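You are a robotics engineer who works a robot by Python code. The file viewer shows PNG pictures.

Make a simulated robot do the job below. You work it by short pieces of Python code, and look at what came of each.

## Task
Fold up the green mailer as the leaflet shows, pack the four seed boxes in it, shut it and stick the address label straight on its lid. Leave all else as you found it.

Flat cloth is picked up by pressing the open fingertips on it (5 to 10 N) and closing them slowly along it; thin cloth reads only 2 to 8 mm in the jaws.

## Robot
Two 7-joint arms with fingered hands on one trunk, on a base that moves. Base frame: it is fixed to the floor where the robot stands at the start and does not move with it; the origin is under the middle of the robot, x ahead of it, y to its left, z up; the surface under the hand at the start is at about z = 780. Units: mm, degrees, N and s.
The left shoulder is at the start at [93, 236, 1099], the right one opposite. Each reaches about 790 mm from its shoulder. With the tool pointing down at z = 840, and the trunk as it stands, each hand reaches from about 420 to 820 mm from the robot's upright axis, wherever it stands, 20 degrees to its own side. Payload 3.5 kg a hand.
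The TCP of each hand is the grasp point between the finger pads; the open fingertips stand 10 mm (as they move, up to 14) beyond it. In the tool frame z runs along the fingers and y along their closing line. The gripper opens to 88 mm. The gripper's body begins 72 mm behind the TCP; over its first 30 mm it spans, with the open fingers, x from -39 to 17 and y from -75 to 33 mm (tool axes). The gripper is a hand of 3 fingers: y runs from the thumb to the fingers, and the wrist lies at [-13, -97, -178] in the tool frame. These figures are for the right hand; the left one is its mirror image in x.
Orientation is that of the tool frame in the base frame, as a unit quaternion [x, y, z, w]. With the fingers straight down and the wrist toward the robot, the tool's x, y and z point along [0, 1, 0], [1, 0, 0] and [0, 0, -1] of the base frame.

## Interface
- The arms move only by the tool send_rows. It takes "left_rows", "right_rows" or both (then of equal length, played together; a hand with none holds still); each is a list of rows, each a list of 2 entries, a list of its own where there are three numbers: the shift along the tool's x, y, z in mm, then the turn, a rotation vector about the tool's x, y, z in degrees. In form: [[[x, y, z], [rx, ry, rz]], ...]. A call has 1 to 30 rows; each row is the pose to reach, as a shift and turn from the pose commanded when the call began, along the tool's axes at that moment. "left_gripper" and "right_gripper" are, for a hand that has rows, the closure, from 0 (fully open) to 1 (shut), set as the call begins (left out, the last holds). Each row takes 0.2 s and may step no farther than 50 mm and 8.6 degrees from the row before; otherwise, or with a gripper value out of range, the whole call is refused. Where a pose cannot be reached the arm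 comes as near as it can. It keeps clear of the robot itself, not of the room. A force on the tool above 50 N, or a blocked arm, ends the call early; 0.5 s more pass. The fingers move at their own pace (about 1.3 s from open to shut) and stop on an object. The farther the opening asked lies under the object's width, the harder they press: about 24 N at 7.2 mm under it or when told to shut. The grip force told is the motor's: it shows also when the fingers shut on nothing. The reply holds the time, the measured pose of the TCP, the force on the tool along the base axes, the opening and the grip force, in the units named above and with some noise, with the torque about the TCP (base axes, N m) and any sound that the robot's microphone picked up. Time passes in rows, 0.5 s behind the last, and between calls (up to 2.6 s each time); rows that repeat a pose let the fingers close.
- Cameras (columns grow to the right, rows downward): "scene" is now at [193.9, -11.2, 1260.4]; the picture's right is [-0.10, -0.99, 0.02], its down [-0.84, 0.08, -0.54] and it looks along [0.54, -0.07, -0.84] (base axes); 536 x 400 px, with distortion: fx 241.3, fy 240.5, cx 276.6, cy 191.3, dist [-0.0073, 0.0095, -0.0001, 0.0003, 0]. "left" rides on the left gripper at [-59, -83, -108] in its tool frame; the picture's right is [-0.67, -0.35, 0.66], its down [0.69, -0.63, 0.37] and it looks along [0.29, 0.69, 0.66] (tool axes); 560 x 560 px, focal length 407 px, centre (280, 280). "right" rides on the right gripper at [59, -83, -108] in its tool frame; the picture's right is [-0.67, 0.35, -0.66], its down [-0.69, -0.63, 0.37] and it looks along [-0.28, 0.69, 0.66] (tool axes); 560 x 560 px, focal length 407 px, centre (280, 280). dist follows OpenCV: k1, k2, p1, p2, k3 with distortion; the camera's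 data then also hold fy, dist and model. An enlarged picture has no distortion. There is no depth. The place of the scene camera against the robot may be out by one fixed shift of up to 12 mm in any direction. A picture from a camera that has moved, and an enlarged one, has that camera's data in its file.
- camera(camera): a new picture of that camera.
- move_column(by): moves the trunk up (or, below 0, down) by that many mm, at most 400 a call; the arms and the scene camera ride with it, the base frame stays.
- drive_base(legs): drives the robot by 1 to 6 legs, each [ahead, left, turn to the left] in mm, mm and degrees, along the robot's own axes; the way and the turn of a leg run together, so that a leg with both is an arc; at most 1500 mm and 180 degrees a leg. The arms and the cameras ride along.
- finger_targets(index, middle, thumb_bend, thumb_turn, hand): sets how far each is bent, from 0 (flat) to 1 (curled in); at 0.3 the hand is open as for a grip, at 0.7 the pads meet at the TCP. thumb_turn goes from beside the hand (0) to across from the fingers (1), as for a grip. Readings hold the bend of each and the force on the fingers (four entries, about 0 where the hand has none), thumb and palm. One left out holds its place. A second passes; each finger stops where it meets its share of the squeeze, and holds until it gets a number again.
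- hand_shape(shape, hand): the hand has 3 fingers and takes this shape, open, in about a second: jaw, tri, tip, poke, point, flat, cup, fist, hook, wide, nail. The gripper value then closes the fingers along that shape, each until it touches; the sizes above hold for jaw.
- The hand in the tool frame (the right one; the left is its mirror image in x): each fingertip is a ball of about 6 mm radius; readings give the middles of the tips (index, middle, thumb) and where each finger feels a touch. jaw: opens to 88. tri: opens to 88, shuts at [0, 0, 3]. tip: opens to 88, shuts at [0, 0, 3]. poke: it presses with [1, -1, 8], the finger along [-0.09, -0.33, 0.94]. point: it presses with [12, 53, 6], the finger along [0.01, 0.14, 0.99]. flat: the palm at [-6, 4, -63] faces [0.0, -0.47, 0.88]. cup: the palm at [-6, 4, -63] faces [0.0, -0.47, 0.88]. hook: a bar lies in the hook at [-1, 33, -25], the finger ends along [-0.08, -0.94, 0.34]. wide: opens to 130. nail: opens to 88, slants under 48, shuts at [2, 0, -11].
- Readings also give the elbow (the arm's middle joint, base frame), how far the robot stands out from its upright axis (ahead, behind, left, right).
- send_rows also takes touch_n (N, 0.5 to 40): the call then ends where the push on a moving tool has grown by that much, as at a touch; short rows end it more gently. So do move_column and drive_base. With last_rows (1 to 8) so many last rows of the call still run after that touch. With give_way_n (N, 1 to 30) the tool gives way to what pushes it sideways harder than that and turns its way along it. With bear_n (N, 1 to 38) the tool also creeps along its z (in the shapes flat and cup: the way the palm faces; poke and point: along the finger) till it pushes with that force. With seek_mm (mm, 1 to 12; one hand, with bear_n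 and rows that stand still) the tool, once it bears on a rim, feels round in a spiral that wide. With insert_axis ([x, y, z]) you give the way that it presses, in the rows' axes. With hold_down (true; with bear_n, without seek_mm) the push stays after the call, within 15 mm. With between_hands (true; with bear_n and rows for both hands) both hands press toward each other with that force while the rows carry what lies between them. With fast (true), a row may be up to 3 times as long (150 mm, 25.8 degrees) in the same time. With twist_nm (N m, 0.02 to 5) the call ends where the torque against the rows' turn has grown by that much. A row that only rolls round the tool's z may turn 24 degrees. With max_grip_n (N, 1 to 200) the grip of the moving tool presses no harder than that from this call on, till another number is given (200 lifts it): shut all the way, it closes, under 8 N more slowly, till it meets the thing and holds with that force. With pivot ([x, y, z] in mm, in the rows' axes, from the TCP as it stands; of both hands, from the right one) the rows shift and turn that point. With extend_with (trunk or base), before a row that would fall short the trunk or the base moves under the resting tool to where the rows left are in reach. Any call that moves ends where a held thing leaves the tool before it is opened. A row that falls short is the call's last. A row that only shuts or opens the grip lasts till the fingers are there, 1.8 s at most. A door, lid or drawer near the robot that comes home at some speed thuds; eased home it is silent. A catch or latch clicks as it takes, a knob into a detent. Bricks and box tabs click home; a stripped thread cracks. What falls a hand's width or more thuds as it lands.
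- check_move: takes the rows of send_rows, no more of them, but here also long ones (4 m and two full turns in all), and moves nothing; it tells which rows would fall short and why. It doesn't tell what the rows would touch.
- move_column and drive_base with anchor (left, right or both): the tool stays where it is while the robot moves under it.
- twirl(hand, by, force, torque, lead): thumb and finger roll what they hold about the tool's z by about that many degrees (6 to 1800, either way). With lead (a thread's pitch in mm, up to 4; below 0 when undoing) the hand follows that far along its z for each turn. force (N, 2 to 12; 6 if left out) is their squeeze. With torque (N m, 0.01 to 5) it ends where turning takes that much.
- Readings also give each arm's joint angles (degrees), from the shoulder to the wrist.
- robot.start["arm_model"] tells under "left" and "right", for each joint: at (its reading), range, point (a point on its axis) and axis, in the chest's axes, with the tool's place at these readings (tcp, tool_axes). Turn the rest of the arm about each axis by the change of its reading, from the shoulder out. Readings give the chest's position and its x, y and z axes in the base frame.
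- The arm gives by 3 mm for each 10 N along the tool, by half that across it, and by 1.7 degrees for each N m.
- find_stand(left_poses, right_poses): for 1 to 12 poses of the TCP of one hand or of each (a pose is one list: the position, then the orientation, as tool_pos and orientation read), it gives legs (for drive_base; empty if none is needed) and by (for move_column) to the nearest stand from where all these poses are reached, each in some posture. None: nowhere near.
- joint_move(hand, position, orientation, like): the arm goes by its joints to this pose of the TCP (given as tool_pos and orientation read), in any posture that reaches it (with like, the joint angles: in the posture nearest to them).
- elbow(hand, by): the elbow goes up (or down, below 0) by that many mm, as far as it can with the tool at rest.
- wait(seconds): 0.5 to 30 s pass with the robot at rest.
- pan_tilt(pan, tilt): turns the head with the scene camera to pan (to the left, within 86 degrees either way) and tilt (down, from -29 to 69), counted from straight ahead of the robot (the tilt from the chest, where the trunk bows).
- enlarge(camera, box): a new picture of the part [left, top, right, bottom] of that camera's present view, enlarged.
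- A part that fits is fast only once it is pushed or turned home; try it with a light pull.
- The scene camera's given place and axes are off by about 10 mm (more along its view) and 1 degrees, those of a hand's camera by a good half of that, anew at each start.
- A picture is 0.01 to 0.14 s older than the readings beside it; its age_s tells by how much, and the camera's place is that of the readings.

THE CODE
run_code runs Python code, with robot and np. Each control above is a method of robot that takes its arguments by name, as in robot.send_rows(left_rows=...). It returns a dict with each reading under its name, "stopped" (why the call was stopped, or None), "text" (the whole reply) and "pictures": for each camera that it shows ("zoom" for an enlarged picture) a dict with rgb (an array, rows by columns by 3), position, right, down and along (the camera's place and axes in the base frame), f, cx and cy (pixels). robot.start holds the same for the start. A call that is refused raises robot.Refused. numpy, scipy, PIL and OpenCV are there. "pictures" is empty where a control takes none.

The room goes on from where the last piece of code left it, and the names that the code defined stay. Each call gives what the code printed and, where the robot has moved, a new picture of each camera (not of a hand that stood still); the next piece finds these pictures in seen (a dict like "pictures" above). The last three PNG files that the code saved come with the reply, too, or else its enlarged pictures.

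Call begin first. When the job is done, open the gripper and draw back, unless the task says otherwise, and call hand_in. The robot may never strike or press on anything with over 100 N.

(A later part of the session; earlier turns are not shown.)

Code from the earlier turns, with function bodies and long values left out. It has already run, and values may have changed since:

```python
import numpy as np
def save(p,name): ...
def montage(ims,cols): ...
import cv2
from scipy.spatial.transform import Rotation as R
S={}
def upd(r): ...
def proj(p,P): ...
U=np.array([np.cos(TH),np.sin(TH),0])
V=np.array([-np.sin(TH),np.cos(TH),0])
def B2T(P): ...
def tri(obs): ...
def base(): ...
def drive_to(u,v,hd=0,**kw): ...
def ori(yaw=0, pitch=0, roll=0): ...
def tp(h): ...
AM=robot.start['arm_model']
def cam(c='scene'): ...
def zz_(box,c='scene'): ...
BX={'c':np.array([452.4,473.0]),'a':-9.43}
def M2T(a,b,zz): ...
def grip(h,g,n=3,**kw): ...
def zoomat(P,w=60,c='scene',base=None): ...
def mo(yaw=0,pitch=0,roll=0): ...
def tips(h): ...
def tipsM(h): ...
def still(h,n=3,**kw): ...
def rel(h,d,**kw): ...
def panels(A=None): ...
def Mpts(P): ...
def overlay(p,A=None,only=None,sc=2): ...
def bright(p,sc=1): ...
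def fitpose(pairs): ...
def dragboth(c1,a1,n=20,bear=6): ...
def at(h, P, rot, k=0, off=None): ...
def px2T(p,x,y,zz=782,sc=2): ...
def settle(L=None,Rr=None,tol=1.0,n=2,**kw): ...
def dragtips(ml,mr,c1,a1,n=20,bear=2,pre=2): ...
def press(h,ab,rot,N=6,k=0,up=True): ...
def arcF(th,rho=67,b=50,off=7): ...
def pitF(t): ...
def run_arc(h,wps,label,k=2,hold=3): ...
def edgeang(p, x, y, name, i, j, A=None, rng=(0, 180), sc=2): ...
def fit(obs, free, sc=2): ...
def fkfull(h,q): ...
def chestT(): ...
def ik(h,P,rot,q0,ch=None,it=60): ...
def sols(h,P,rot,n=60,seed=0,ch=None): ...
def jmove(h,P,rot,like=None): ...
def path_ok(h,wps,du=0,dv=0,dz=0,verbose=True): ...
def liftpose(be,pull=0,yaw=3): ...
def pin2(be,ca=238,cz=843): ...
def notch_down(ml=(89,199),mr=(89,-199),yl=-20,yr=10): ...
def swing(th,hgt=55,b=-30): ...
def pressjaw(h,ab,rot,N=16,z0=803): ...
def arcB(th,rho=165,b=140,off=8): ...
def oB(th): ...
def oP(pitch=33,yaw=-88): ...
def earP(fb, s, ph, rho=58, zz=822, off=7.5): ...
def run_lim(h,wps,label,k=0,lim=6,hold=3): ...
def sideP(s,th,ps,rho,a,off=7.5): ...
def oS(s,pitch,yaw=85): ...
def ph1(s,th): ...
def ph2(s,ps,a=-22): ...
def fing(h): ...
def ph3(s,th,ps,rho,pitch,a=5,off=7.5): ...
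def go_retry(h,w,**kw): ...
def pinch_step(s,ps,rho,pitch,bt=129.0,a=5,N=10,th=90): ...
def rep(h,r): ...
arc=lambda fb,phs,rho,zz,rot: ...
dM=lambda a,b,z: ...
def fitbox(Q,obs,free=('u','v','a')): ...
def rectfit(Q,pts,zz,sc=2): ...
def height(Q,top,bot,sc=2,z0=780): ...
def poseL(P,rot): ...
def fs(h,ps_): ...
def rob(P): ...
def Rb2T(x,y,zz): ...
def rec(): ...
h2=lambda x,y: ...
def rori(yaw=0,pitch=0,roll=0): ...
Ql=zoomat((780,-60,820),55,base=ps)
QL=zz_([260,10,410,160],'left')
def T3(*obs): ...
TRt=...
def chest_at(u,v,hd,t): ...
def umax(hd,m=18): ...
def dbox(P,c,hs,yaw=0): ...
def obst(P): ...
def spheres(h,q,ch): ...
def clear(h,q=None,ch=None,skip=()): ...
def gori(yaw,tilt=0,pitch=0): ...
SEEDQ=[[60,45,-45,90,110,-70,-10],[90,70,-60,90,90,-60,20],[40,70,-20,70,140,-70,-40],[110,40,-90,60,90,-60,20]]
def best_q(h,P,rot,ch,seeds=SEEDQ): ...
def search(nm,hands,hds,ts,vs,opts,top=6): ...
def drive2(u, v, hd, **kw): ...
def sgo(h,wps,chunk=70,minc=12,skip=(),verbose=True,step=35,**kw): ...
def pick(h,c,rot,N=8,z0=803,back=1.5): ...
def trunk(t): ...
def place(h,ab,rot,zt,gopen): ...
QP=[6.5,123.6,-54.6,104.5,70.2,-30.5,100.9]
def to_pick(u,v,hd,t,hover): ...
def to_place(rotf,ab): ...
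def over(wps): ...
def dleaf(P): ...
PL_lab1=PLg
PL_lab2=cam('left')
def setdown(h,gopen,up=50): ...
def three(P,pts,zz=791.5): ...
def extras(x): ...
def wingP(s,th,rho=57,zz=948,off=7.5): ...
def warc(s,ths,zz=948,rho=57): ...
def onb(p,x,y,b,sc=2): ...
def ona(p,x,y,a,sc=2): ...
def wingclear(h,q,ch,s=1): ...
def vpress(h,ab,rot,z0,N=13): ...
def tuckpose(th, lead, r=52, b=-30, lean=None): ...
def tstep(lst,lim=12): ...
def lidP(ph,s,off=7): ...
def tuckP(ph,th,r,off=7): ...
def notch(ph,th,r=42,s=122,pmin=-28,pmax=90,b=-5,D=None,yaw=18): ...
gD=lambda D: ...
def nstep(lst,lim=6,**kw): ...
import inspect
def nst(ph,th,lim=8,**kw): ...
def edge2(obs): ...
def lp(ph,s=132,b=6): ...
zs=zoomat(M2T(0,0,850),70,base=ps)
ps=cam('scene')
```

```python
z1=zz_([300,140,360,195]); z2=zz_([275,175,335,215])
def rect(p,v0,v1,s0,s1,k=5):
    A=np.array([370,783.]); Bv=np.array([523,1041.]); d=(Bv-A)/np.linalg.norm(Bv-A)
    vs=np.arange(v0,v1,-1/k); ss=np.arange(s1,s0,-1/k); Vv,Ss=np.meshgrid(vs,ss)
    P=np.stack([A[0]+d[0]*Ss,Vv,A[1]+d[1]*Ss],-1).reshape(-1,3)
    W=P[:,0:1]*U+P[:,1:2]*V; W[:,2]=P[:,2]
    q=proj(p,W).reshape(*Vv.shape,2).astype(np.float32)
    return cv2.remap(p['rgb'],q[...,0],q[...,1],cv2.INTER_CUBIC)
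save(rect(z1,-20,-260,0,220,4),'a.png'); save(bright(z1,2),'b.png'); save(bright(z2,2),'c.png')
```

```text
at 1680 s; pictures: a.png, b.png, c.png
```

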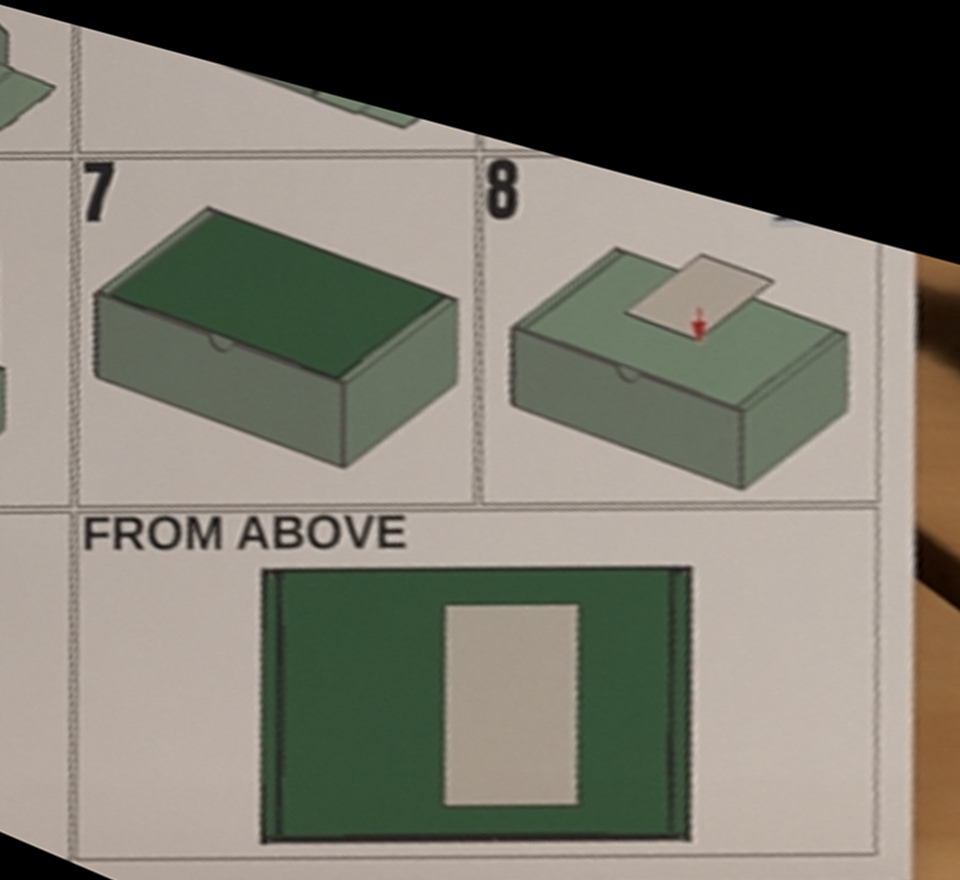

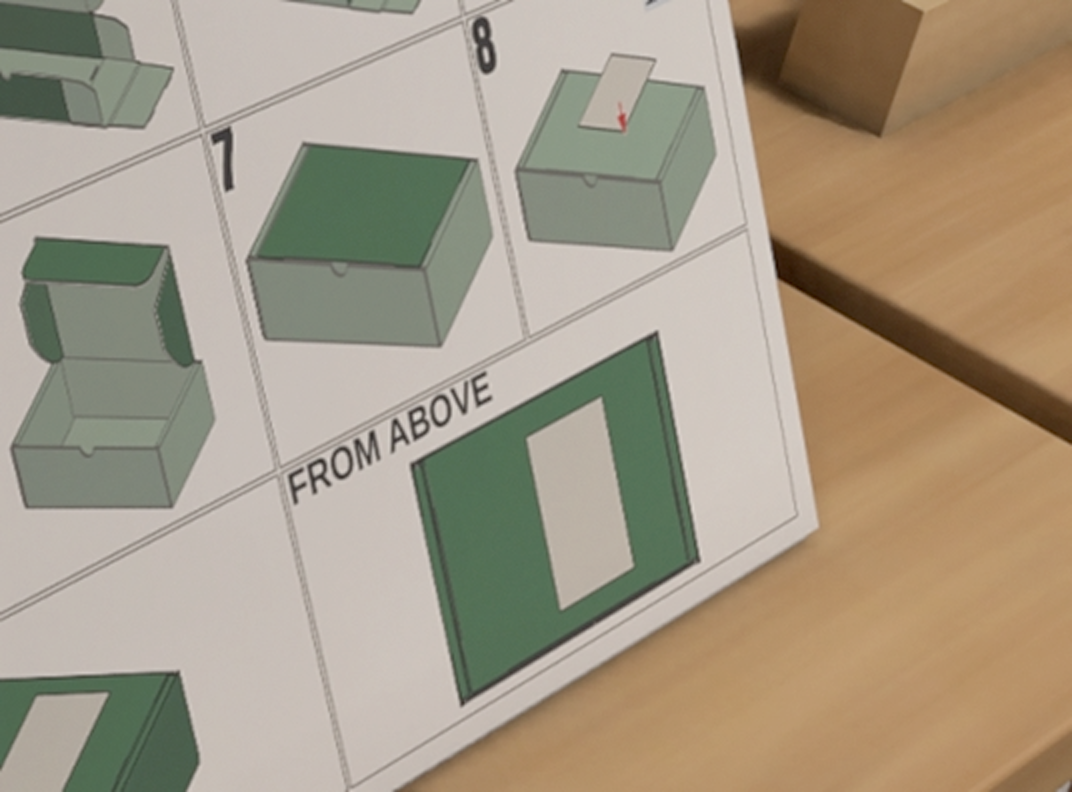

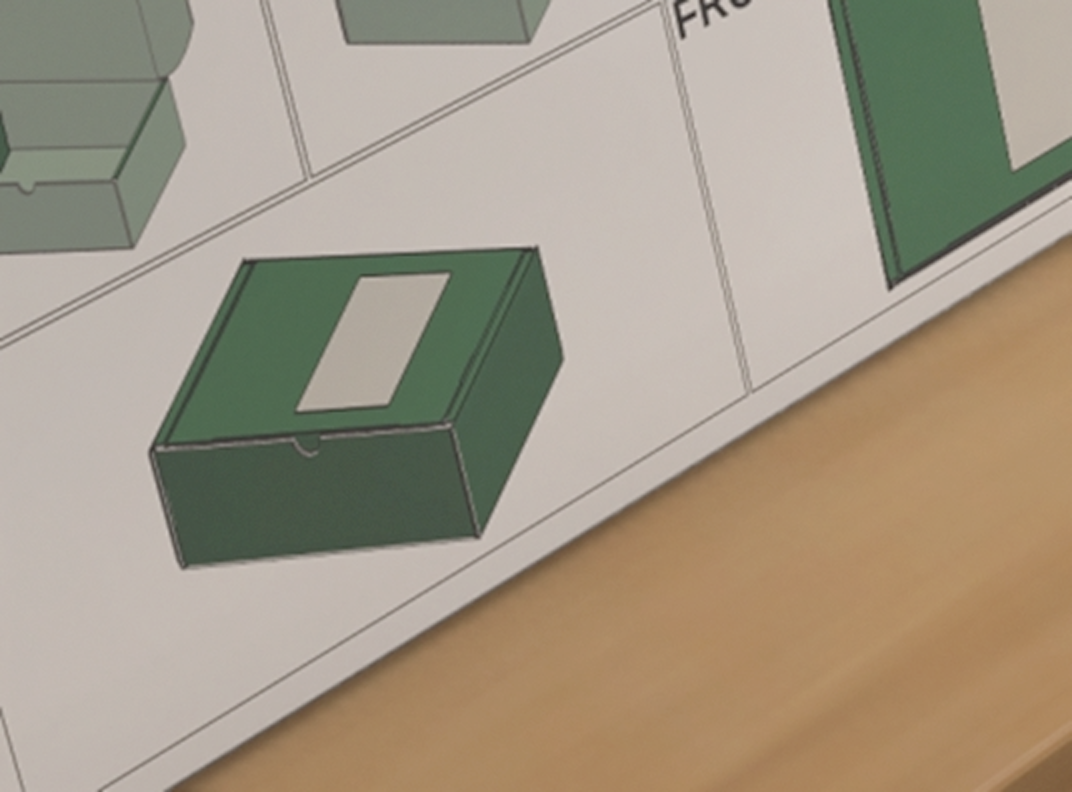

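```python
def pu(Y,p=0,roll=0):
    # palm-up pinch: tool z horizontal at yaw Y (tilted down by p), y down
    Yr=np.radians(Y); z_=np.array([np.cos(Yr),np.sin(Yr),0]); y_=np.array([0,0,-1.]); x_=np.cross(y_,z_)
    R_=R.from_matrix(np.array([x_,y_,z_]).T)
    return R_*R.from_euler('x',-p,degrees=True)*R.from_euler('z',roll,degrees=True)
print(pu(-80,10).apply([0,0,1]).round(2), AM['left']['range'], SEEDQ, TRt)
import time
rng=np.random.default_rng(1); rg=np.array(AM['left']['range'])
seeds=[rg[:,0]+(rg[:,1]-rg[:,0])*rng.uniform(0.15,0.85,7) for _ in range(14)]
t0=time.time(); res=[]
P=(680,-58,853)
for hd in (-45,-65,-80):
  for v in (130,220,310):
    for t in (-120,-250):
      for Y in (-70,-90):
        ch=chest_at(umax(hd,25),v,hd,t); b=best_q('left',P,pu(Y),ch,seeds[:6]+[QP])
        if b: res.append((b[0],hd,v,t,Y,b[1].tolist(),b[2]))
for x in sorted(res,key=lambda x:-x[0])[:15]: print(x)
print(time.time()-t0)
```

```text
[ 0.17 -0.97 -0.17] [[-66.0, 170.0], [-23.0, 147.0], [-147.0, 147.0], [2.0, 144.0], [-164.0, 164.0], [-164.0, 164.0], [-172.0, 172.0]] [[60, 45, -45, 90, 110, -70, -10], [90, 70, -60, 90, 90, -60, 20], [40, 70, -20, 70, 140, -70, -40], [110, 40, -90, 60, 90, -60, 20]] [[-4.3400e+02 -2.9400e+01  1.3583e+03  1.4000e-01]
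 [-3.7400e+02 -2.3400e+01  1.3009e+03  1.1500e+00]
 [-2.7400e+02 -1.4000e+00  1.1975e+03  5.2000e+00]
 [-1.7400e+02  3.3000e+01  1.0950e+03  1.2000e+01]
 [-9.4000e+01  7.0700e+01  1.0014e+03  1.9600e+01]
 [-1.4000e+01  1.1550e+02  9.0490e+02  2.8800e+01]]
(16, -45, 220, -120, -70, [63.0, 77.0, -52.0, 99.0, -122.0, 35.0, 12.0], {'leaf': 16, 'disp': 19, 'wall': 262, 'table': 38, 'tray': 114})
(16, -45, 310, -120, -70, [96.0, 67.0, -93.0, 85.0, -120.0, 22.0, 32.0], {'leaf': 16, 'disp': 19, 'wall': 262, 'table': 38, 'tray': 132})
(16, -65, 220, -120, -70, [-26.0, 94.0, 22.0, 113.0, -129.0, 23.0, 32.0], {'leaf': 16, 'disp': 19, 'wall': 262, 'table': 38, 'tray': 165})
(16, -65, 310, -120, -70, [111.0, 100.0, -124.0, 107.0, 23.0, -17.0, -86.0], {'leaf': 16, 'disp': 19, 'wall': 262, 'table': 38, 'tray': 181})
(16, -80, 130, -250, -70, [30.0, 107.0, -102.0, 111.0, -55.0, -52.0, 5.0], {'leaf': 16, 'disp': 19, 'wall': 262, 'table': 38, 'tray': 350})
(16, -80, 220, -120, -70, [-49.0, 62.0, 47.0, 124.0, -128.0, 34.0, 13.0], {'leaf': 16, 'disp': 19, 'wall': 262, 'table': 38, 'tray': 126})
(16, -80, 220, -250, -70, [33.0, 102.0, -90.0, 108.0, -42.0, -38.0, -13.0], {'leaf': 16, 'disp': 19, 'wall': 262, 'table': 38, 'tray': 338})
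(16, -80, 310, -120, -70, [111.0, 129.0, -128.0, 120.0, 28.0, -20.0, -98.0], {'leaf': 16, 'disp': 19, 'wall': 262, 'table': 38, 'tray': 209})
(16, -80, 310, -250, -70, [51.0, 93.0, -97.0, 99.0, -27.0, -30.0, -28.0], {'leaf': 16, 'disp': 19, 'wall': 262, 'table': 38, 'tray': 293})
(11, -45, 130, -120, -70, [37.0, 88.0, -30.0, 107.0, -111.0, 31.0, 1.0], {'leaf': 11, 'disp': 19, 'wall': 262, 'table': 38, 'tray': 122})
(10, -45, 130, -120, -90, [63.0, 93.0, -64.0, 93.0, -43.0, 34.0, -73.0], {'leaf': 37, 'disp': 10, 'wall': 220, 'table': 38, 'tray': 174})
(10, -45, 220, -120, -90, [85.0, 81.0, -84.0, 85.0, -45.0, 29.0, -64.0], {'leaf': 52, 'disp': 10, 'wall': 220, 'table': 38, 'tray': 161})
(10, -45, 220, -250, -90, [52.0, 46.0, -47.0, 46.0, -72.0, 47.0, -83.0], {'leaf': 10, 'disp': 10, 'wall': 220, 'table': 38, 'tray': 180})
(10, -45, 310, -120, -90, [77.0, 62.0, -60.0, 70.0, -79.0, 42.0, -48.0], {'leaf': 64, 'disp': 10, 'wall': 220, 'table': 38, 'tray': 101})
(10, -65, 130, -120, -90, [27.0, 126.0, -67.0, 107.0, -121.0, -42.0, 56.0], {'leaf': 11, 'disp': 10, 'wall': 220, 'table': 38, 'tray': 300})
2.7416298389434814
at 1680 s; pictures: none, as the robot has not moved
```

```python
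QU=[33,102,-90,108,-42,-38,-13]
def trace(h,wps,ch,q,n=60):
    rg=np.array(AM[h]['range'])
    for P,rot in wps:
        q,ok,pts=ik(h,P,rot,q,ch,it=100); print(ok,np.round(P),q.round().tolist(),'m',np.minimum(q-rg[:,0],rg[:,1]-q).min().round(),'elb',pts[3].round(),clear(h,q,ch))
    return q
Y=-80; zd=pu(Y).apply([0,0,1]); P=np.array([680,-58,853.])
for (v,t) in ((250,-250),(250,-220),(220,-250)):
    print('stand',v,t); ch=chest_at(umax(-80,25),v,-80,t)
    trace('left',[(P,pu(Y)),(P+[-20,3,15],pu(Y)),(P-zd*70,pu(Y)),(P-zd*150+[0,0,30],pu(Y)),(P-zd*180+[0,0,80],pu(Y))],ch,QU)
# placing
def labrot(beta,Yl=-70): return R.from_euler('z',BX['a'],degrees=True)*R.from_euler('y',beta,degrees=True)*pu(Yl)
print(labrot(22).apply([0,1,0]).round(2))
res=[]
for hd in (0,-20,-40,-55):
  for u in (-150,-60,0):
    if u>umax(hd,25): continue
    for v in (560,660,760,860,960):
      for t in (-230,-280):
        ch=chest_at(u,v,hd,t); q,ok,pts=ik('left',M2T(-43,-8,892),labrot(22),QU,ch,it=100)
        if not ok: continue
        q2,ok2,pts2=ik('right',M2T(45,-20,860),ori(hd+35,10),[60,45,-45,90,110,-70,-10] if False else S['right_joint angles'],ch,it=100)
        if not ok2: continue
        m=np.minimum(q-rg[:,0],rg[:,1]-q).min(); rr_=np.array(AM['right']['range']); m2=np.minimum(q2-rr_[:,0],rr_[:,1]-q2).min()
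        res.append((round(min(m,m2,abs(q[5]))),hd,u,v,t,q.round().tolist(),q2.round().tolist(),pts[3].round().tolist()))
for x in sorted(res,key=lambda x:-x[0])[:14]: print(x)
print(S['right_joint angles'])
```

```text
stand 250 -250
True [680. -58. 853.] [33.0, 100.0, -87.0, 100.0, -66.0, -29.0, 0.0] m 44.0 elb [ 599.  249. 1201.] {'leaf': 39, 'disp': 13, 'wall': 240, 'table': 38, 'tray': 320}
True [660. -55. 868.] [34.0, 103.0, -87.0, 107.0, -58.0, -30.0, -8.0] m 37.0 elb [ 597.  256. 1216.] {'leaf': 27, 'disp': 29, 'wall': 260, 'table': 53, 'tray': 320}
True [668.  11. 853.] [26.0, 105.0, -90.0, 107.0, -68.0, -41.0, 6.0] m 37.0 elb [ 595.  270. 1223.] {'leaf': 40, 'disp': 81, 'wall': 252, 'table': 38, 'tray': 289}
True [654.  90. 883.] [18.0, 114.0, -96.0, 115.0, -71.0, -55.0, 13.0] m 29.0 elb [ 582.  288. 1265.] {'leaf': 64, 'disp': 162, 'wall': 267, 'table': 68, 'tray': 231}
True [649. 119. 933.] [16.0, 124.0, -98.0, 121.0, -76.0, -60.0, 20.0] m 23.0 elb [ 559.  295. 1313.] {'leaf': 69, 'disp': 203, 'wall': 272, 'table': 118, 'tray': 234}
stand 250 -220
True [680. -58. 853.] [35.0, 107.0, -86.0, 105.0, -67.0, -29.0, 2.0] m 39.0 elb [ 596.  250. 1200.] {'leaf': 37, 'disp': 13, 'wall': 240, 'table': 38, 'tray': 301}
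True [660. -55. 868.] [36.0, 110.0, -86.0, 112.0, -60.0, -29.0, -6.0] m 32.0 elb [ 592.  257. 1215.] {'leaf': 27, 'disp': 29, 'wall': 260, 'table': 53, 'tray': 301}
True [668.  11. 853.] [29.0, 112.0, -92.0, 112.0, -70.0, -42.0, 8.0] m 32.0 elb [ 588.  267. 1223.] {'leaf': 37, 'disp': 81, 'wall': 252, 'table': 38, 'tray': 289}
True [654.  90. 883.] [22.0, 121.0, -99.0, 119.0, -74.0, -56.0, 17.0] m 25.0 elb [ 571.  282. 1264.] {'leaf': 61, 'disp': 162, 'wall': 267, 'table': 68, 'tray': 231}
True [649. 119. 933.] [20.0, 131.0, -102.0, 124.0, -81.0, -60.0, 25.0] m 16.0 elb [ 542.  288. 1310.] {'leaf': 69, 'disp': 203, 'wall': 272, 'table': 118, 'tray': 234}
stand 220 -250
True [680. -58. 853.] [30.0, 102.0, -89.0, 102.0, -69.0, -34.0, 5.0] m 42.0 elb [ 598.  229. 1211.] {'leaf': 39, 'disp': 13, 'wall': 240, 'table': 38, 'tray': 338}
True [660. -55. 868.] [31.0, 106.0, -89.0, 109.0, -62.0, -35.0, -2.0] m 35.0 elb [ 595.  235. 1226.] {'leaf': 27, 'disp': 29, 'wall': 260, 'table': 53, 'tray': 338}
True [668.  11. 853.] [23.0, 107.0, -93.0, 107.0, -70.0, -47.0, 10.0] m 37.0 elb [ 593.  246. 1229.] {'leaf': 36, 'disp': 81, 'wall': 253, 'table': 38, 'tray': 289}
True [654.  90. 883.] [16.0, 114.0, -99.0, 114.0, -73.0, -62.0, 17.0] m 30.0 elb [ 581.  260. 1266.] {'leaf': 59, 'disp': 162, 'wall': 267, 'table': 68, 'tray': 231}
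True [649. 119. 933.] [14.0, 124.0, -102.0, 120.0, -77.0, -67.0, 23.0] m 23.0 elb [ 560.  265. 1312.] {'leaf': 69, 'disp': 203, 'wall': 272, 'table': 118, 'tray': 234}
[-0.37  0.   -0.93]
(42, -40, -60, 960, -230, [80.0, 40.0, -88.0, 102.0, 44.0, -43.0, -81.0], [89.0, 32.0, -93.0, 74.0, 61.0, -33.0, 62.0], [422.0, 989.0, 1102.0])
(38, -20, 0, 860, -280, [73.0, 23.0, -92.0, 101.0, 36.0, -40.0, -87.0], [73.0, 58.0, -97.0, 106.0, 27.0, -34.0, 85.0], [405.0, 995.0, 1106.0])
(35, -20, -60, 860, -230, [84.0, 31.0, -91.0, 103.0, 49.0, -35.0, -95.0], [83.0, 57.0, -94.0, 102.0, 45.0, -34.0, 72.0], [379.0, 1004.0, 1105.0])
(34, -40, -60, 960, -280, [76.0, 34.0, -93.0, 92.0, 36.0, -34.0, -79.0], [88.0, 23.0, -109.0, 60.0, 59.0, -18.0, 66.0], [397.0, 984.0, 1135.0])
(33, -20, 0, 960, -230, [82.0, 10.0, -84.0, 87.0, 53.0, -45.0, -97.0], [86.0, 74.0, -106.0, 107.0, 38.0, -16.0, 68.0], [394.0, 1010.0, 1066.0])
(32, -40, -60, 860, -280, [69.0, 50.0, -93.0, 112.0, 25.0, -39.0, -72.0], [79.0, 19.0, -90.0, 71.0, 46.0, -41.0, 76.0], [422.0, 973.0, 1136.0])
(32, -55, 0, 960, -280, [64.0, 46.0, -87.0, 112.0, 28.0, -56.0, -60.0], [80.0, 11.0, -90.0, 61.0, 50.0, -40.0, 72.0], [486.0, 941.0, 1112.0])
(31, -20, -60, 960, -230, [89.0, 13.0, -91.0, 79.0, 63.0, -31.0, -107.0], [94.0, 62.0, -114.0, 93.0, 45.0, -9.0, 64.0], [346.0, 1011.0, 1105.0])
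(29, -20, 0, 960, -280, [79.0, 6.0, -92.0, 76.0, 48.0, -32.0, -97.0], [78.0, 65.0, -106.0, 96.0, 19.0, -12.0, 82.0], [368.0, 1004.0, 1113.0])
(28, -20, 0, 860, -230, [77.0, 27.0, -85.0, 111.0, 45.0, -51.0, -88.0], [76.0, 65.0, -89.0, 116.0, 39.0, -41.0, 78.0], [427.0, 998.0, 1063.0])
(27, -55, -60, 960, -230, [73.0, 59.0, -86.0, 117.0, 35.0, -50.0, -67.0], [87.0, 4.0, -80.0, 50.0, 60.0, -45.0, 59.0], [461.0, 961.0, 1113.0])
(26, -20, -60, 760, -280, [76.0, 43.0, -100.0, 111.0, 27.0, -26.0, -86.0], [75.0, 39.0, -92.0, 95.0, 37.0, -44.0, 84.0], [365.0, 986.0, 1151.0])
(25, 0, 0, 860, -280, [83.0, 2.0, -97.0, 83.0, 56.0, -25.0, -112.0], [62.0, 86.0, -98.0, 116.0, -2.0, -13.0, 91.0], [328.0, 1006.0, 1124.0])
(25, -20, -60, 860, -280, [80.0, 26.0, -98.0, 93.0, 39.0, -25.0, -92.0], [79.0, 49.0, -101.0, 92.0, 33.0, -25.0, 80.0], [356.0, 992.0, 1143.0])
[45.7, 46.3, -77.5, 139.0, 1.1, -99.2, 113.8]
at 1680 s; pictures: none, as the robot has not moved
```

```python
r=rel('right',(-15,0,70),quiet=True)
ok=sgo('right',[(Rb2T(420,-200,1040),rori(30,5))],chunk=100,verbose=False,minc=-100)
r=grip('right',0.5,2,max_grip_n=8)
r=rel('left',(0,20,40),quiet=True); r=grip('left',0.62,2,max_grip_n=8)
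trunk(-440)
print(S['left_joint angles'],S['right_joint angles'],B2T(S['right_elbow']).round(),B2T(S['left_elbow']).round())
# target posture at the raised trunk
ch=chest_at(umax(-80,25),250,-80,-440); Ph=P-zd*180+[0,0,80+190]
qh,ok,pts=ik('left',Ph,pu(Y),[16,124,-98,121,-76,-60,20],ch); print(Ph,qh.round(),ok,clear('left',qh,ch))
C,c=chestT(); q0=np.array(S['left_joint angles'])
for t in np.linspace(0,1,9):
    q=q0+(qh-q0)*t; p_,Rm,pts,_=fkfull('left',q); print(q.round(),(C@p_+c).round(),((C@pts.T).T+c)[[3,5]].round().tolist())
```

```text
right hand out of reach, approached as far as the arm can row 1 (row 1: joint 4 at its end (1 is at the shoulder); short by 26.0 mm and 5.0 degrees)
ABORT
trunk None [-440.0, 14.0] [ 480.  729. 1146.] [ 267.  572. 1150.]
[79.5, 14.4, -16.4, 10.9, 106.0, -101.0, -55.0] [-1.8, 5.3, -31.0, 135.9, 4.7, -68.9, 33.2] [-106.  377. 1065.] [ 201.  854. 1351.]
[ 648.74332802  119.26539554 1123.        ] [ 15. 123. -94. 120. -78. -48.  17.] True {'leaf': 98, 'disp': 314, 'wall': 272, 'table': 308, 'tray': 374}
[  80.   14.  -16.   11.  106. -101.  -55.] [ 477.  729. 1148.] [[201.0, 855.0, 1349.0], [486.0, 842.0, 1316.0]]
[ 71.  28. -26.  25.  83. -94. -46.] [ 508.  936. 1120.] [[191.0, 932.0, 1325.0], [478.0, 944.0, 1320.0]]
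[ 63.  42. -36.  38.  60. -88. -37.] [ 493. 1126. 1142.] [[161.0, 1005.0, 1309.0], [448.0, 1023.0, 1311.0]]
[ 55.  55. -45.  52.  37. -81. -28.] [ 455. 1256. 1199.] [[115.0, 1069.0, 1305.0], [402.0, 1081.0, 1287.0]]
[ 47.  69. -55.  66.  14. -75. -19.] [ 418. 1313. 1252.] [[59.0, 1120.0, 1316.0], [338.0, 1127.0, 1251.0]]
[ 39.  82. -65.  79.  -9. -68. -10.] [ 383. 1313. 1265.] [[-1.0, 1155.0, 1344.0], [255.0, 1163.0, 1215.0]]
[ 31.  96. -74.  93. -32. -61.  -1.] [ 328. 1283. 1230.] [[-57.0, 1170.0, 1388.0], [152.0, 1190.0, 1192.0]]
[ 23. 110. -84. 107. -55. -55.   8.] [ 234. 1244. 1172.] [[-102.0, 1166.0, 1444.0], [38.0, 1199.0, 1195.0]]
[ 15. 123. -94. 120. -78. -48.  17.] [ 107. 1196. 1130.] [[-130.0, 1142.0, 1505.0], [-71.0, 1184.0, 1227.0]]
at 1689 s; pictures: scene, right, left
```

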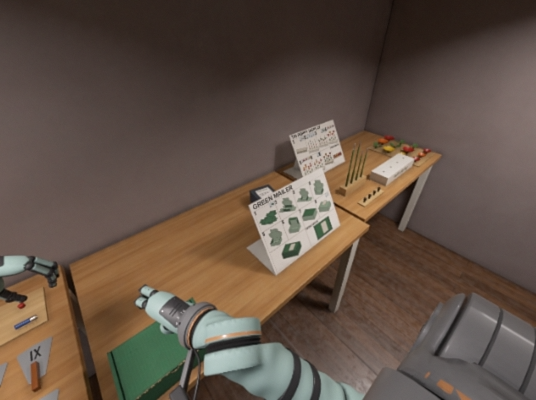

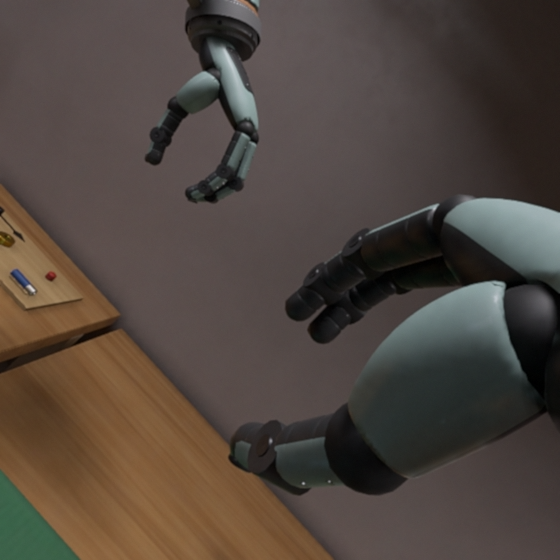

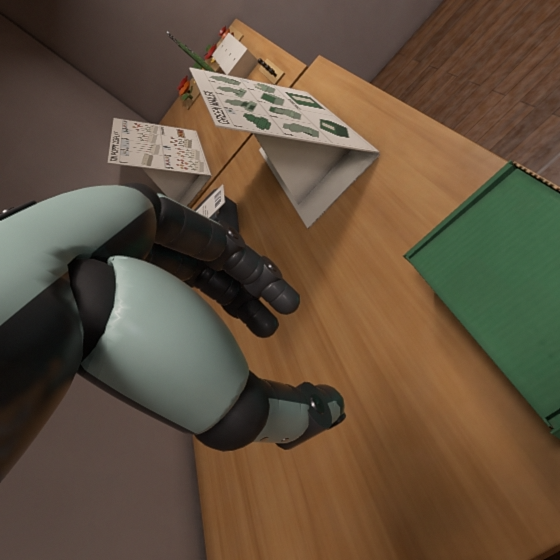

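```python
def fkT(h,q,ch=None):
    C,c=ch or chestT(); p_,Rm,pts,_=fkfull(h,q); return C@p_+c,R.from_matrix(C@Rm)
for t in (0.25,0.5,0.75,1.0):
    q=q0+(qh-q0)*t; q[0]+=12*np.sin(np.pi*t); q[3]+=15*np.sin(np.pi*t)
    Pq,Rq=fkT('left',q); print('to',Pq.round(),q.round())
    try: r=jmove('left',Pq,Rq,like=q)
    except robot.Refused as e: print('refused',e); break
    if r['stopped']: break
```

```text
to [ 553. 1043. 1268.] [ 72.  42. -36.  49.  60. -88. -37.]
left p [ 552.2 1043.7 1268.8] z [ 0.3   0.82 -0.49] y [ 0.6  -0.56 -0.57] F [-0.3  0.3  0. ] gap 33.3 ff [0.1, 0.1, 0.0, 0.0, 0.0, 0.0] elb [ 174.  998. 1351.]
   stops so far : 1
[71.3, 42.7, -36.1, 50.7, 60.9, -88.5, -36.1]
to [ 489. 1175. 1373.] [ 59.  69. -55.  81.  14. -75. -19.]
left p [ 488.6 1173.8 1371.5] z [0.31 0.85 0.43] y [ 0.86 -0.06 -0.5 ] F [-0.   0.3  0.5] gap 33.3 ff [0.1, 0.1, 0.0, 0.0, 0.0, 0.0] elb [  82. 1109. 1379.]
   stops so far : 1
[64.5, 71.9, -64.3, 82.3, 16.9, -75.7, -13.7]
to [ 366. 1189. 1279.] [ 40.  96. -74. 103. -32. -61.  -1.]
left p [ 365.2 1188.5 1279.1] z [0.67 0.31 0.67] y [ 0.71 -0.03 -0.7 ] F [-0.6 -0.1 -0.2] gap 33.3 ff [0.1, 0.0, 0.0, 0.0, 0.0, 0.1] elb [ -50. 1165. 1402.]
   stops so far : 1
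[41.2, 97.7, -75.4, 105.1, -31.4, -61.3, -1.3]
to [ 105. 1196. 1128.] [ 15. 123. -94. 120. -78. -48.  17.]
left p [ 104.5 1195.4 1128.9] z [ 1. -0. -0.] y [-0. -0. -1.] F [ 0.9 -1.3  0.8] gap 33.3 ff [0.0, 0.0, 0.0, 0.0, 0.0, 0.1] elb [-128. 1139. 1508.]
   stops so far : 1
[13.1, 123.8, -92.4, 120.4, -77.9, -49.3, 17.6]
at 1696 s; pictures: scene, left
```

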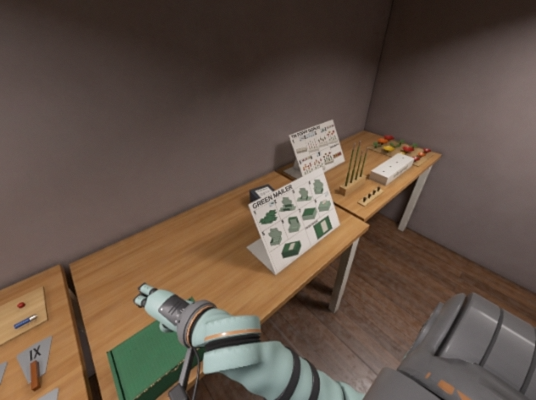

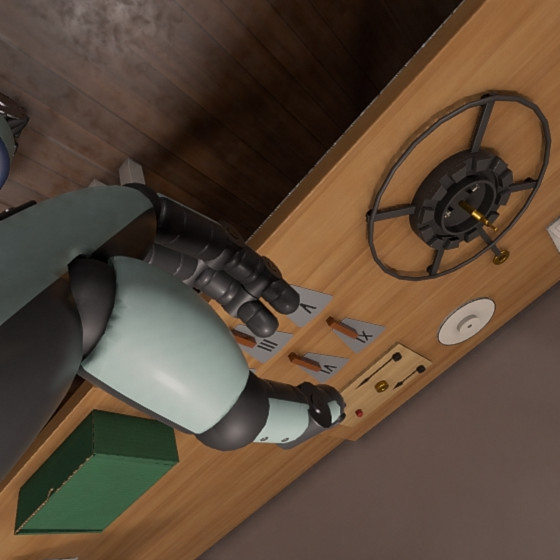

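```python
print(umax(-80,25)); drive_to(30,420,-80); upd(robot.pan_tilt(pan=55,tilt=40)); print(tp('left')[0].round(),clear('left'),base())
```

```text
55.04842033999449
drive None (array([ 26.78448322, 423.64631647]), np.float64(-79.80000000000001))
[ 625.  296. 1130.] {'leaf': 201, 'disp': 454, 'wall': 295, 'table': 315, 'tray': 285} (array([ 26.61918851, 423.7969075 ]), np.float64(-79.80000000000001))
at 1704 s; pictures: scene, right, left
```

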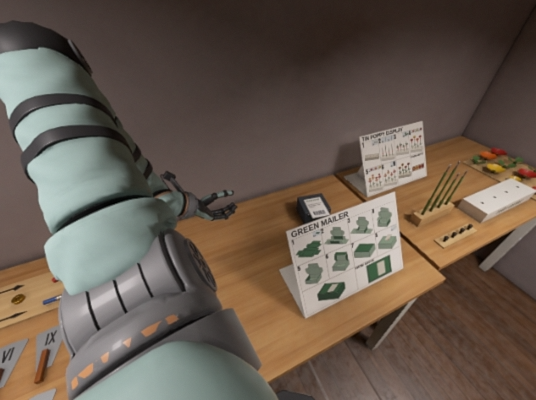

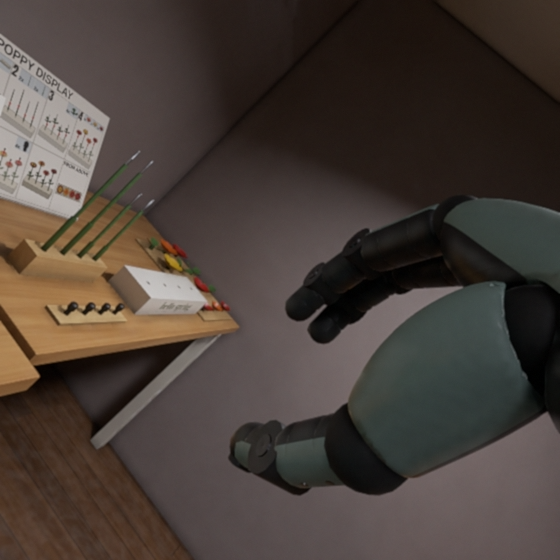

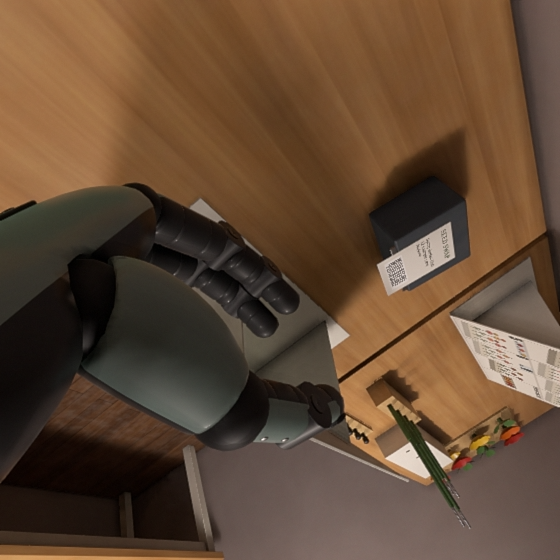

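```python
LA=zoomat((735,-85,853),70,'left')
drive2(54,255,-80); print(tp('left')[0].round(),clear('left'),base())
LB=zoomat((735,-85,853),90,'left')
for t in (-400,-350,-300,-250):
    ch=chest_at(*base()[0],base()[1],t); q,ok,pts=ik('left',tp('left')[0]+[0,0,-(t+440)],tp('left')[1],S['left_joint angles'],ch); print(t,ok,q.round(),clear('left',q,ch))
save(montage([bright(LA),bright(LB)],2),'a.png')
```

```text
drive None (array([ 55.37315887, 252.88950804]), np.float64(-80.30000000000001))
[ 652.  117. 1129.] {'leaf': 106, 'disp': 321, 'wall': 266, 'table': 315, 'tray': 379} (array([ 55.37315887, 252.88950804]), np.float64(-80.30000000000001))
-400 True [ 13. 123. -92. 119. -78. -49.  18.] {'leaf': 84, 'disp': 287, 'wall': 267, 'table': 274, 'tray': 351}
-350 True [ 13. 124. -93. 120. -78. -51.  19.] {'leaf': 73, 'disp': 253, 'wall': 267, 'table': 224, 'tray': 311}
-300 True [ 14. 125. -94. 120. -78. -55.  21.] {'leaf': 63, 'disp': 224, 'wall': 267, 'table': 174, 'tray': 274}
-250 True [ 14. 125. -96. 121. -77. -59.  22.] {'leaf': 69, 'disp': 202, 'wall': 267, 'table': 124, 'tray': 242}
at 1706 s; pictures: scene, right, left, a.png
```

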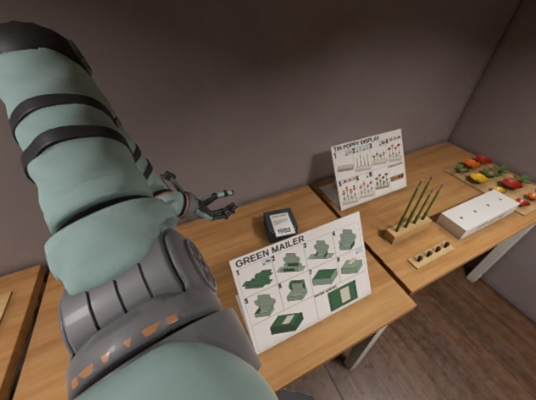

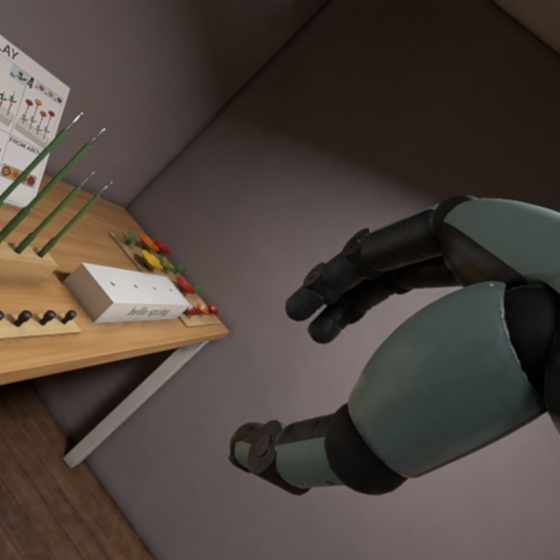

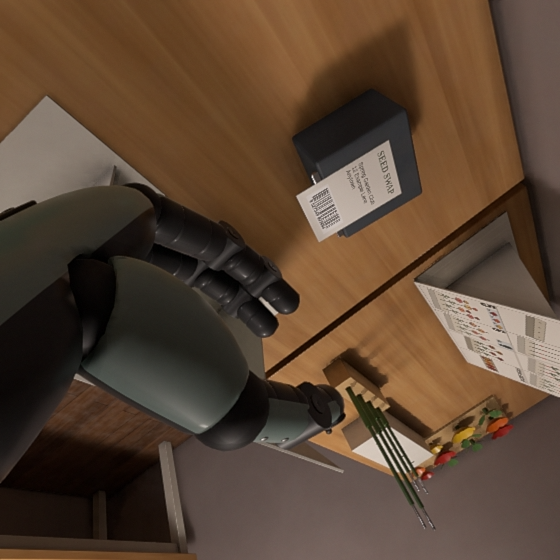

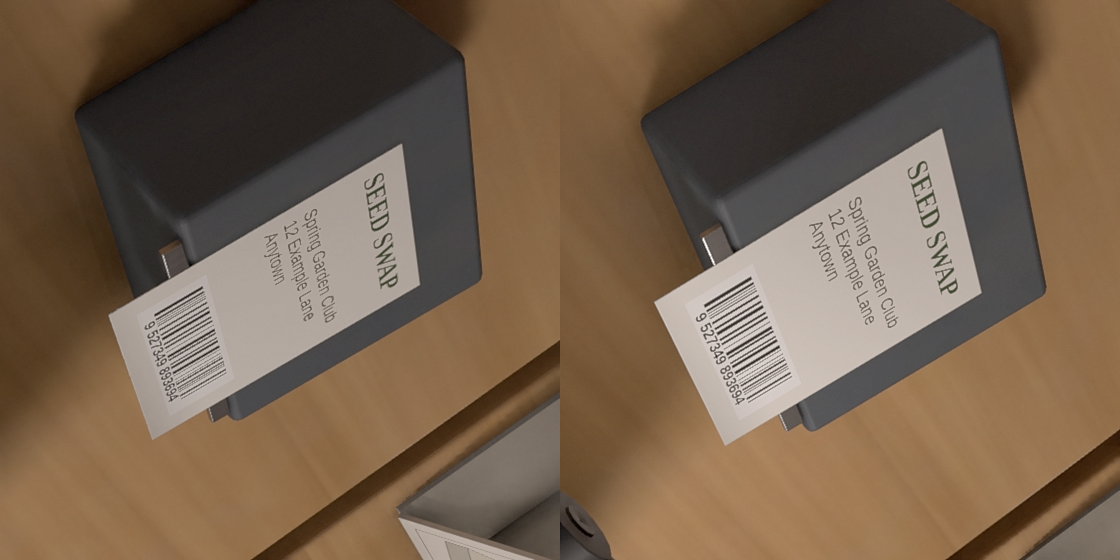

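```python
trunk(-345); print(clear('left'),S['left_joint angles'])
LC=zoomat((735,-85,853),105,'left')
if clear('left')['leaf']>45: trunk(-250); print(clear('left'),S['left_joint angles'],tp('left')[1].apply([0,0,1]).round(2))
LD=zoomat((735,-85,853),125,'left')
save(montage([bright(LC),bright(LD)],2),'a.png')
```

```text
trunk None [-345.0, 110.0] [ 652.  119. 1038.] [  66. -145. 1060.]
{'leaf': 74, 'disp': 257, 'wall': 269, 'table': 225, 'tray': 308} [2.8, 124.9, -84.6, 121.0, -74.7, -55.6, 19.8]
trunk None [-250.0, 205.0] [650. 120. 941.] [  64. -147.  966.]
{'leaf': 70, 'disp': 209, 'wall': 268, 'table': 129, 'tray': 240} [-1.4, 126.0, -83.9, 121.5, -72.3, -64.9, 23.1] [ 0.17 -0.99 -0.01]
at 1710 s; pictures: scene, right, left, a.png
```

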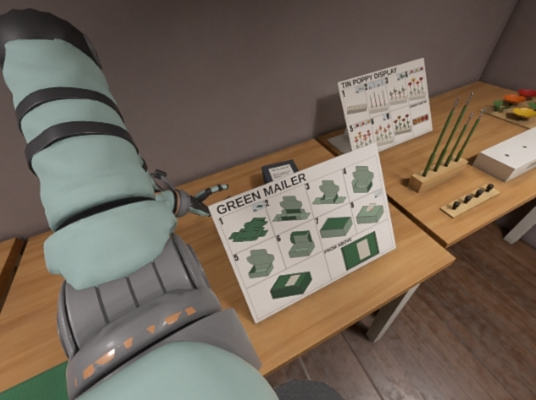

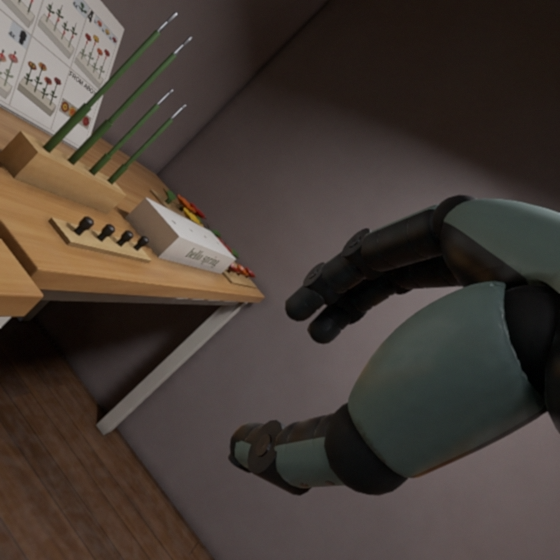

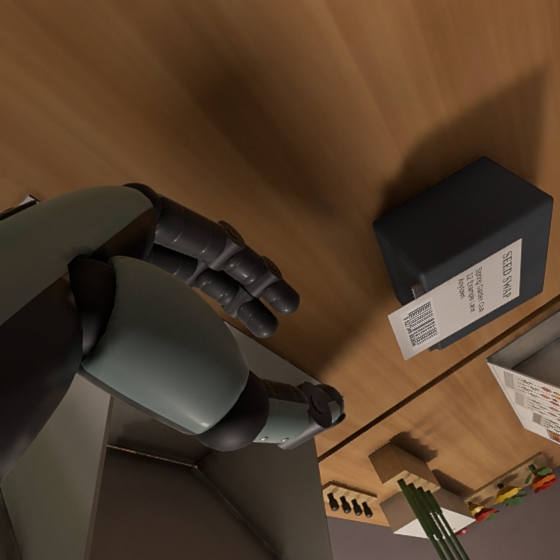

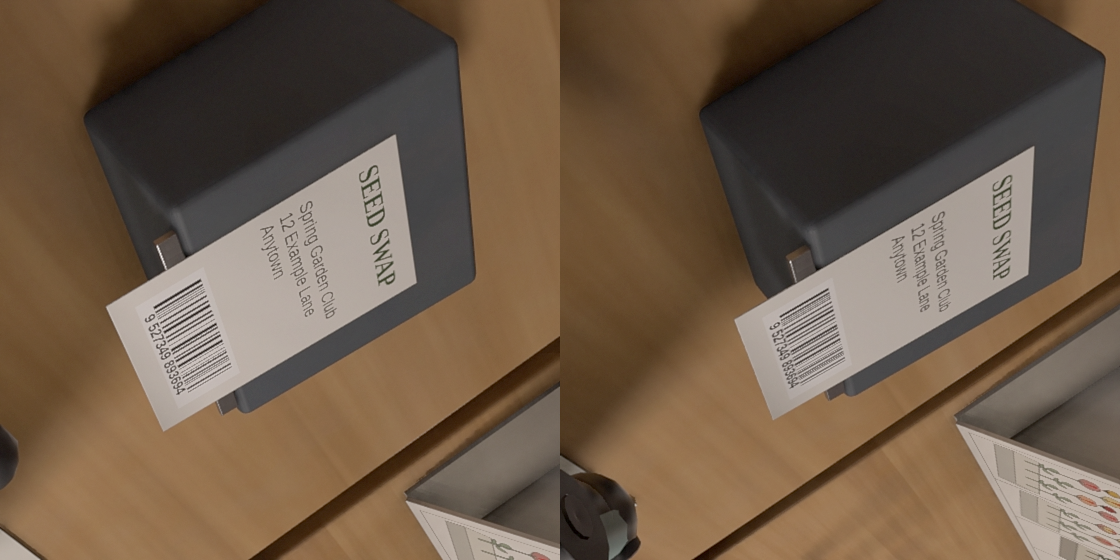

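```python
pts={'NL':[(LA,109,315),(LB,654-560,302),(LC,106,306),(LD,735-560,320)],
'NR':[(LA,152,439),(LB,726-560,445),(LC,164,431),(LD,774-560,419)],
'FL':[(LA,402,144),(LB,942-560,128),(LC,395,134),(LD,1034-560,146)],
'FR':[(LA,420,285),(LB,981-560,293),(LC,416,283),(LD,1028-560,275)],
'barL':[(LA,160,250),(LB,700-560,235),(LC,155,240),(LD,789-560,256)],
'barR':[(LA,213,421),(LB,786-560,430),(LC,222,412),(LD,830-560,399)]}
LP={}
for k,o in pts.items():
    X,res=tri(o); LP[k]=B2T(X); X2,res2=tri(o[1:]); print(k,LP[k].round(1),res,B2T(X2).round(1),res2)
for a_,b_ in(('NL','FL'),('NR','FR'),('NL','NR'),('FL','FR'),('barL','barR')):
    d=LP[b_]-LP[a_]; print(a_,b_,np.linalg.norm(d).round(1),np.degrees(np.arctan2(d[1],d[0])).round(1),d[2].round(1))
```

```text
NL [679.3 -35.2 856.5] [2.1, 4.0, 3.2, 1.3] [679.2 -35.8 855.6] [3.8, 2.9, 1.6]
NR [ 665.  -111.5  855.6] [1.1, 2.9, 2.0, 1.2] [ 665.  -111.6  855.4] [2.9, 1.8, 1.3]
FL [791.2 -56.6 856.3] [2.1, 3.6, 2.9, 1.6] [791.4 -57.  855.6] [3.8, 2.6, 1.3]
FR [ 776.5 -131.1  856.9] [1.7, 3.4, 2.2, 0.9] [ 776.5 -131.2  856.6] [3.3, 2.2, 1.1]
barL [705.9 -28.3 853.1] [1.5, 5.3, 3.6, 2.3] [705.9 -28.7 852.5] [5.3, 3.4, 2.5]
barR [ 687.  -125.5  855.4] [1.9, 4.1, 3.3, 1.3] [ 687.  -125.7  854.9] [4.1, 3.0, 1.7]
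NL FL 113.9 -10.8 -0.2
NR FR 113.3 -10.0 1.2
NL NR 77.6 -100.6 -0.8
FL FR 75.9 -101.1 0.6
barL barR 99.0 -101.0 2.3
at 1710 s; pictures: none, as the robot has not moved
```

```python
LY=-10.6; e1=np.array([np.cos(np.radians(LY)),np.sin(np.radians(LY)),0]); e2=np.array([e1[1],-e1[0],0])
NL=np.array([679.2,-35.6,856.]); Pg=NL+12*e1+22*e2; print(Pg)
ok=sgo('left',[(Pg-zd*130+[0,0,25],pu(Y)),(Pg-zd*70+[0,0,0],pu(Y))],chunk=60,minc=15,step=20,touch_n=4)
settle(L=(Pg-zd*70,pu(Y)))
LE=cam('left'); save(bright(LE,2),'a.png')
```

```text
[686.94829448 -59.43199389 856.        ]
[659.  95. 908.] [0.0, 119.0, -80.0, 117.0, -70.0, -58.0, 17.0] {'leaf': 72, 'disp': 174, 'wall': 262, 'table': 95, 'tray': 240} err 3.1
[665.  68. 882.] [2.0, 113.0, -76.0, 113.0, -69.0, -52.0, 13.0] {'leaf': 59, 'disp': 141, 'wall': 256, 'table': 70, 'tray': 251} err 1.0
[669.  39. 868.] [5.0, 109.0, -73.0, 110.0, -69.0, -45.0, 8.0] {'leaf': 51, 'disp': 109, 'wall': 252, 'table': 54, 'tray': 271} err 1.2
[676.   8. 858.] [8.0, 105.0, -70.0, 106.0, -69.0, -39.0, 6.0] {'leaf': 47, 'disp': 78, 'wall': 245, 'table': 43, 'tray': 293} err 2.6
at 1719 s; pictures: scene, left, a.png
```

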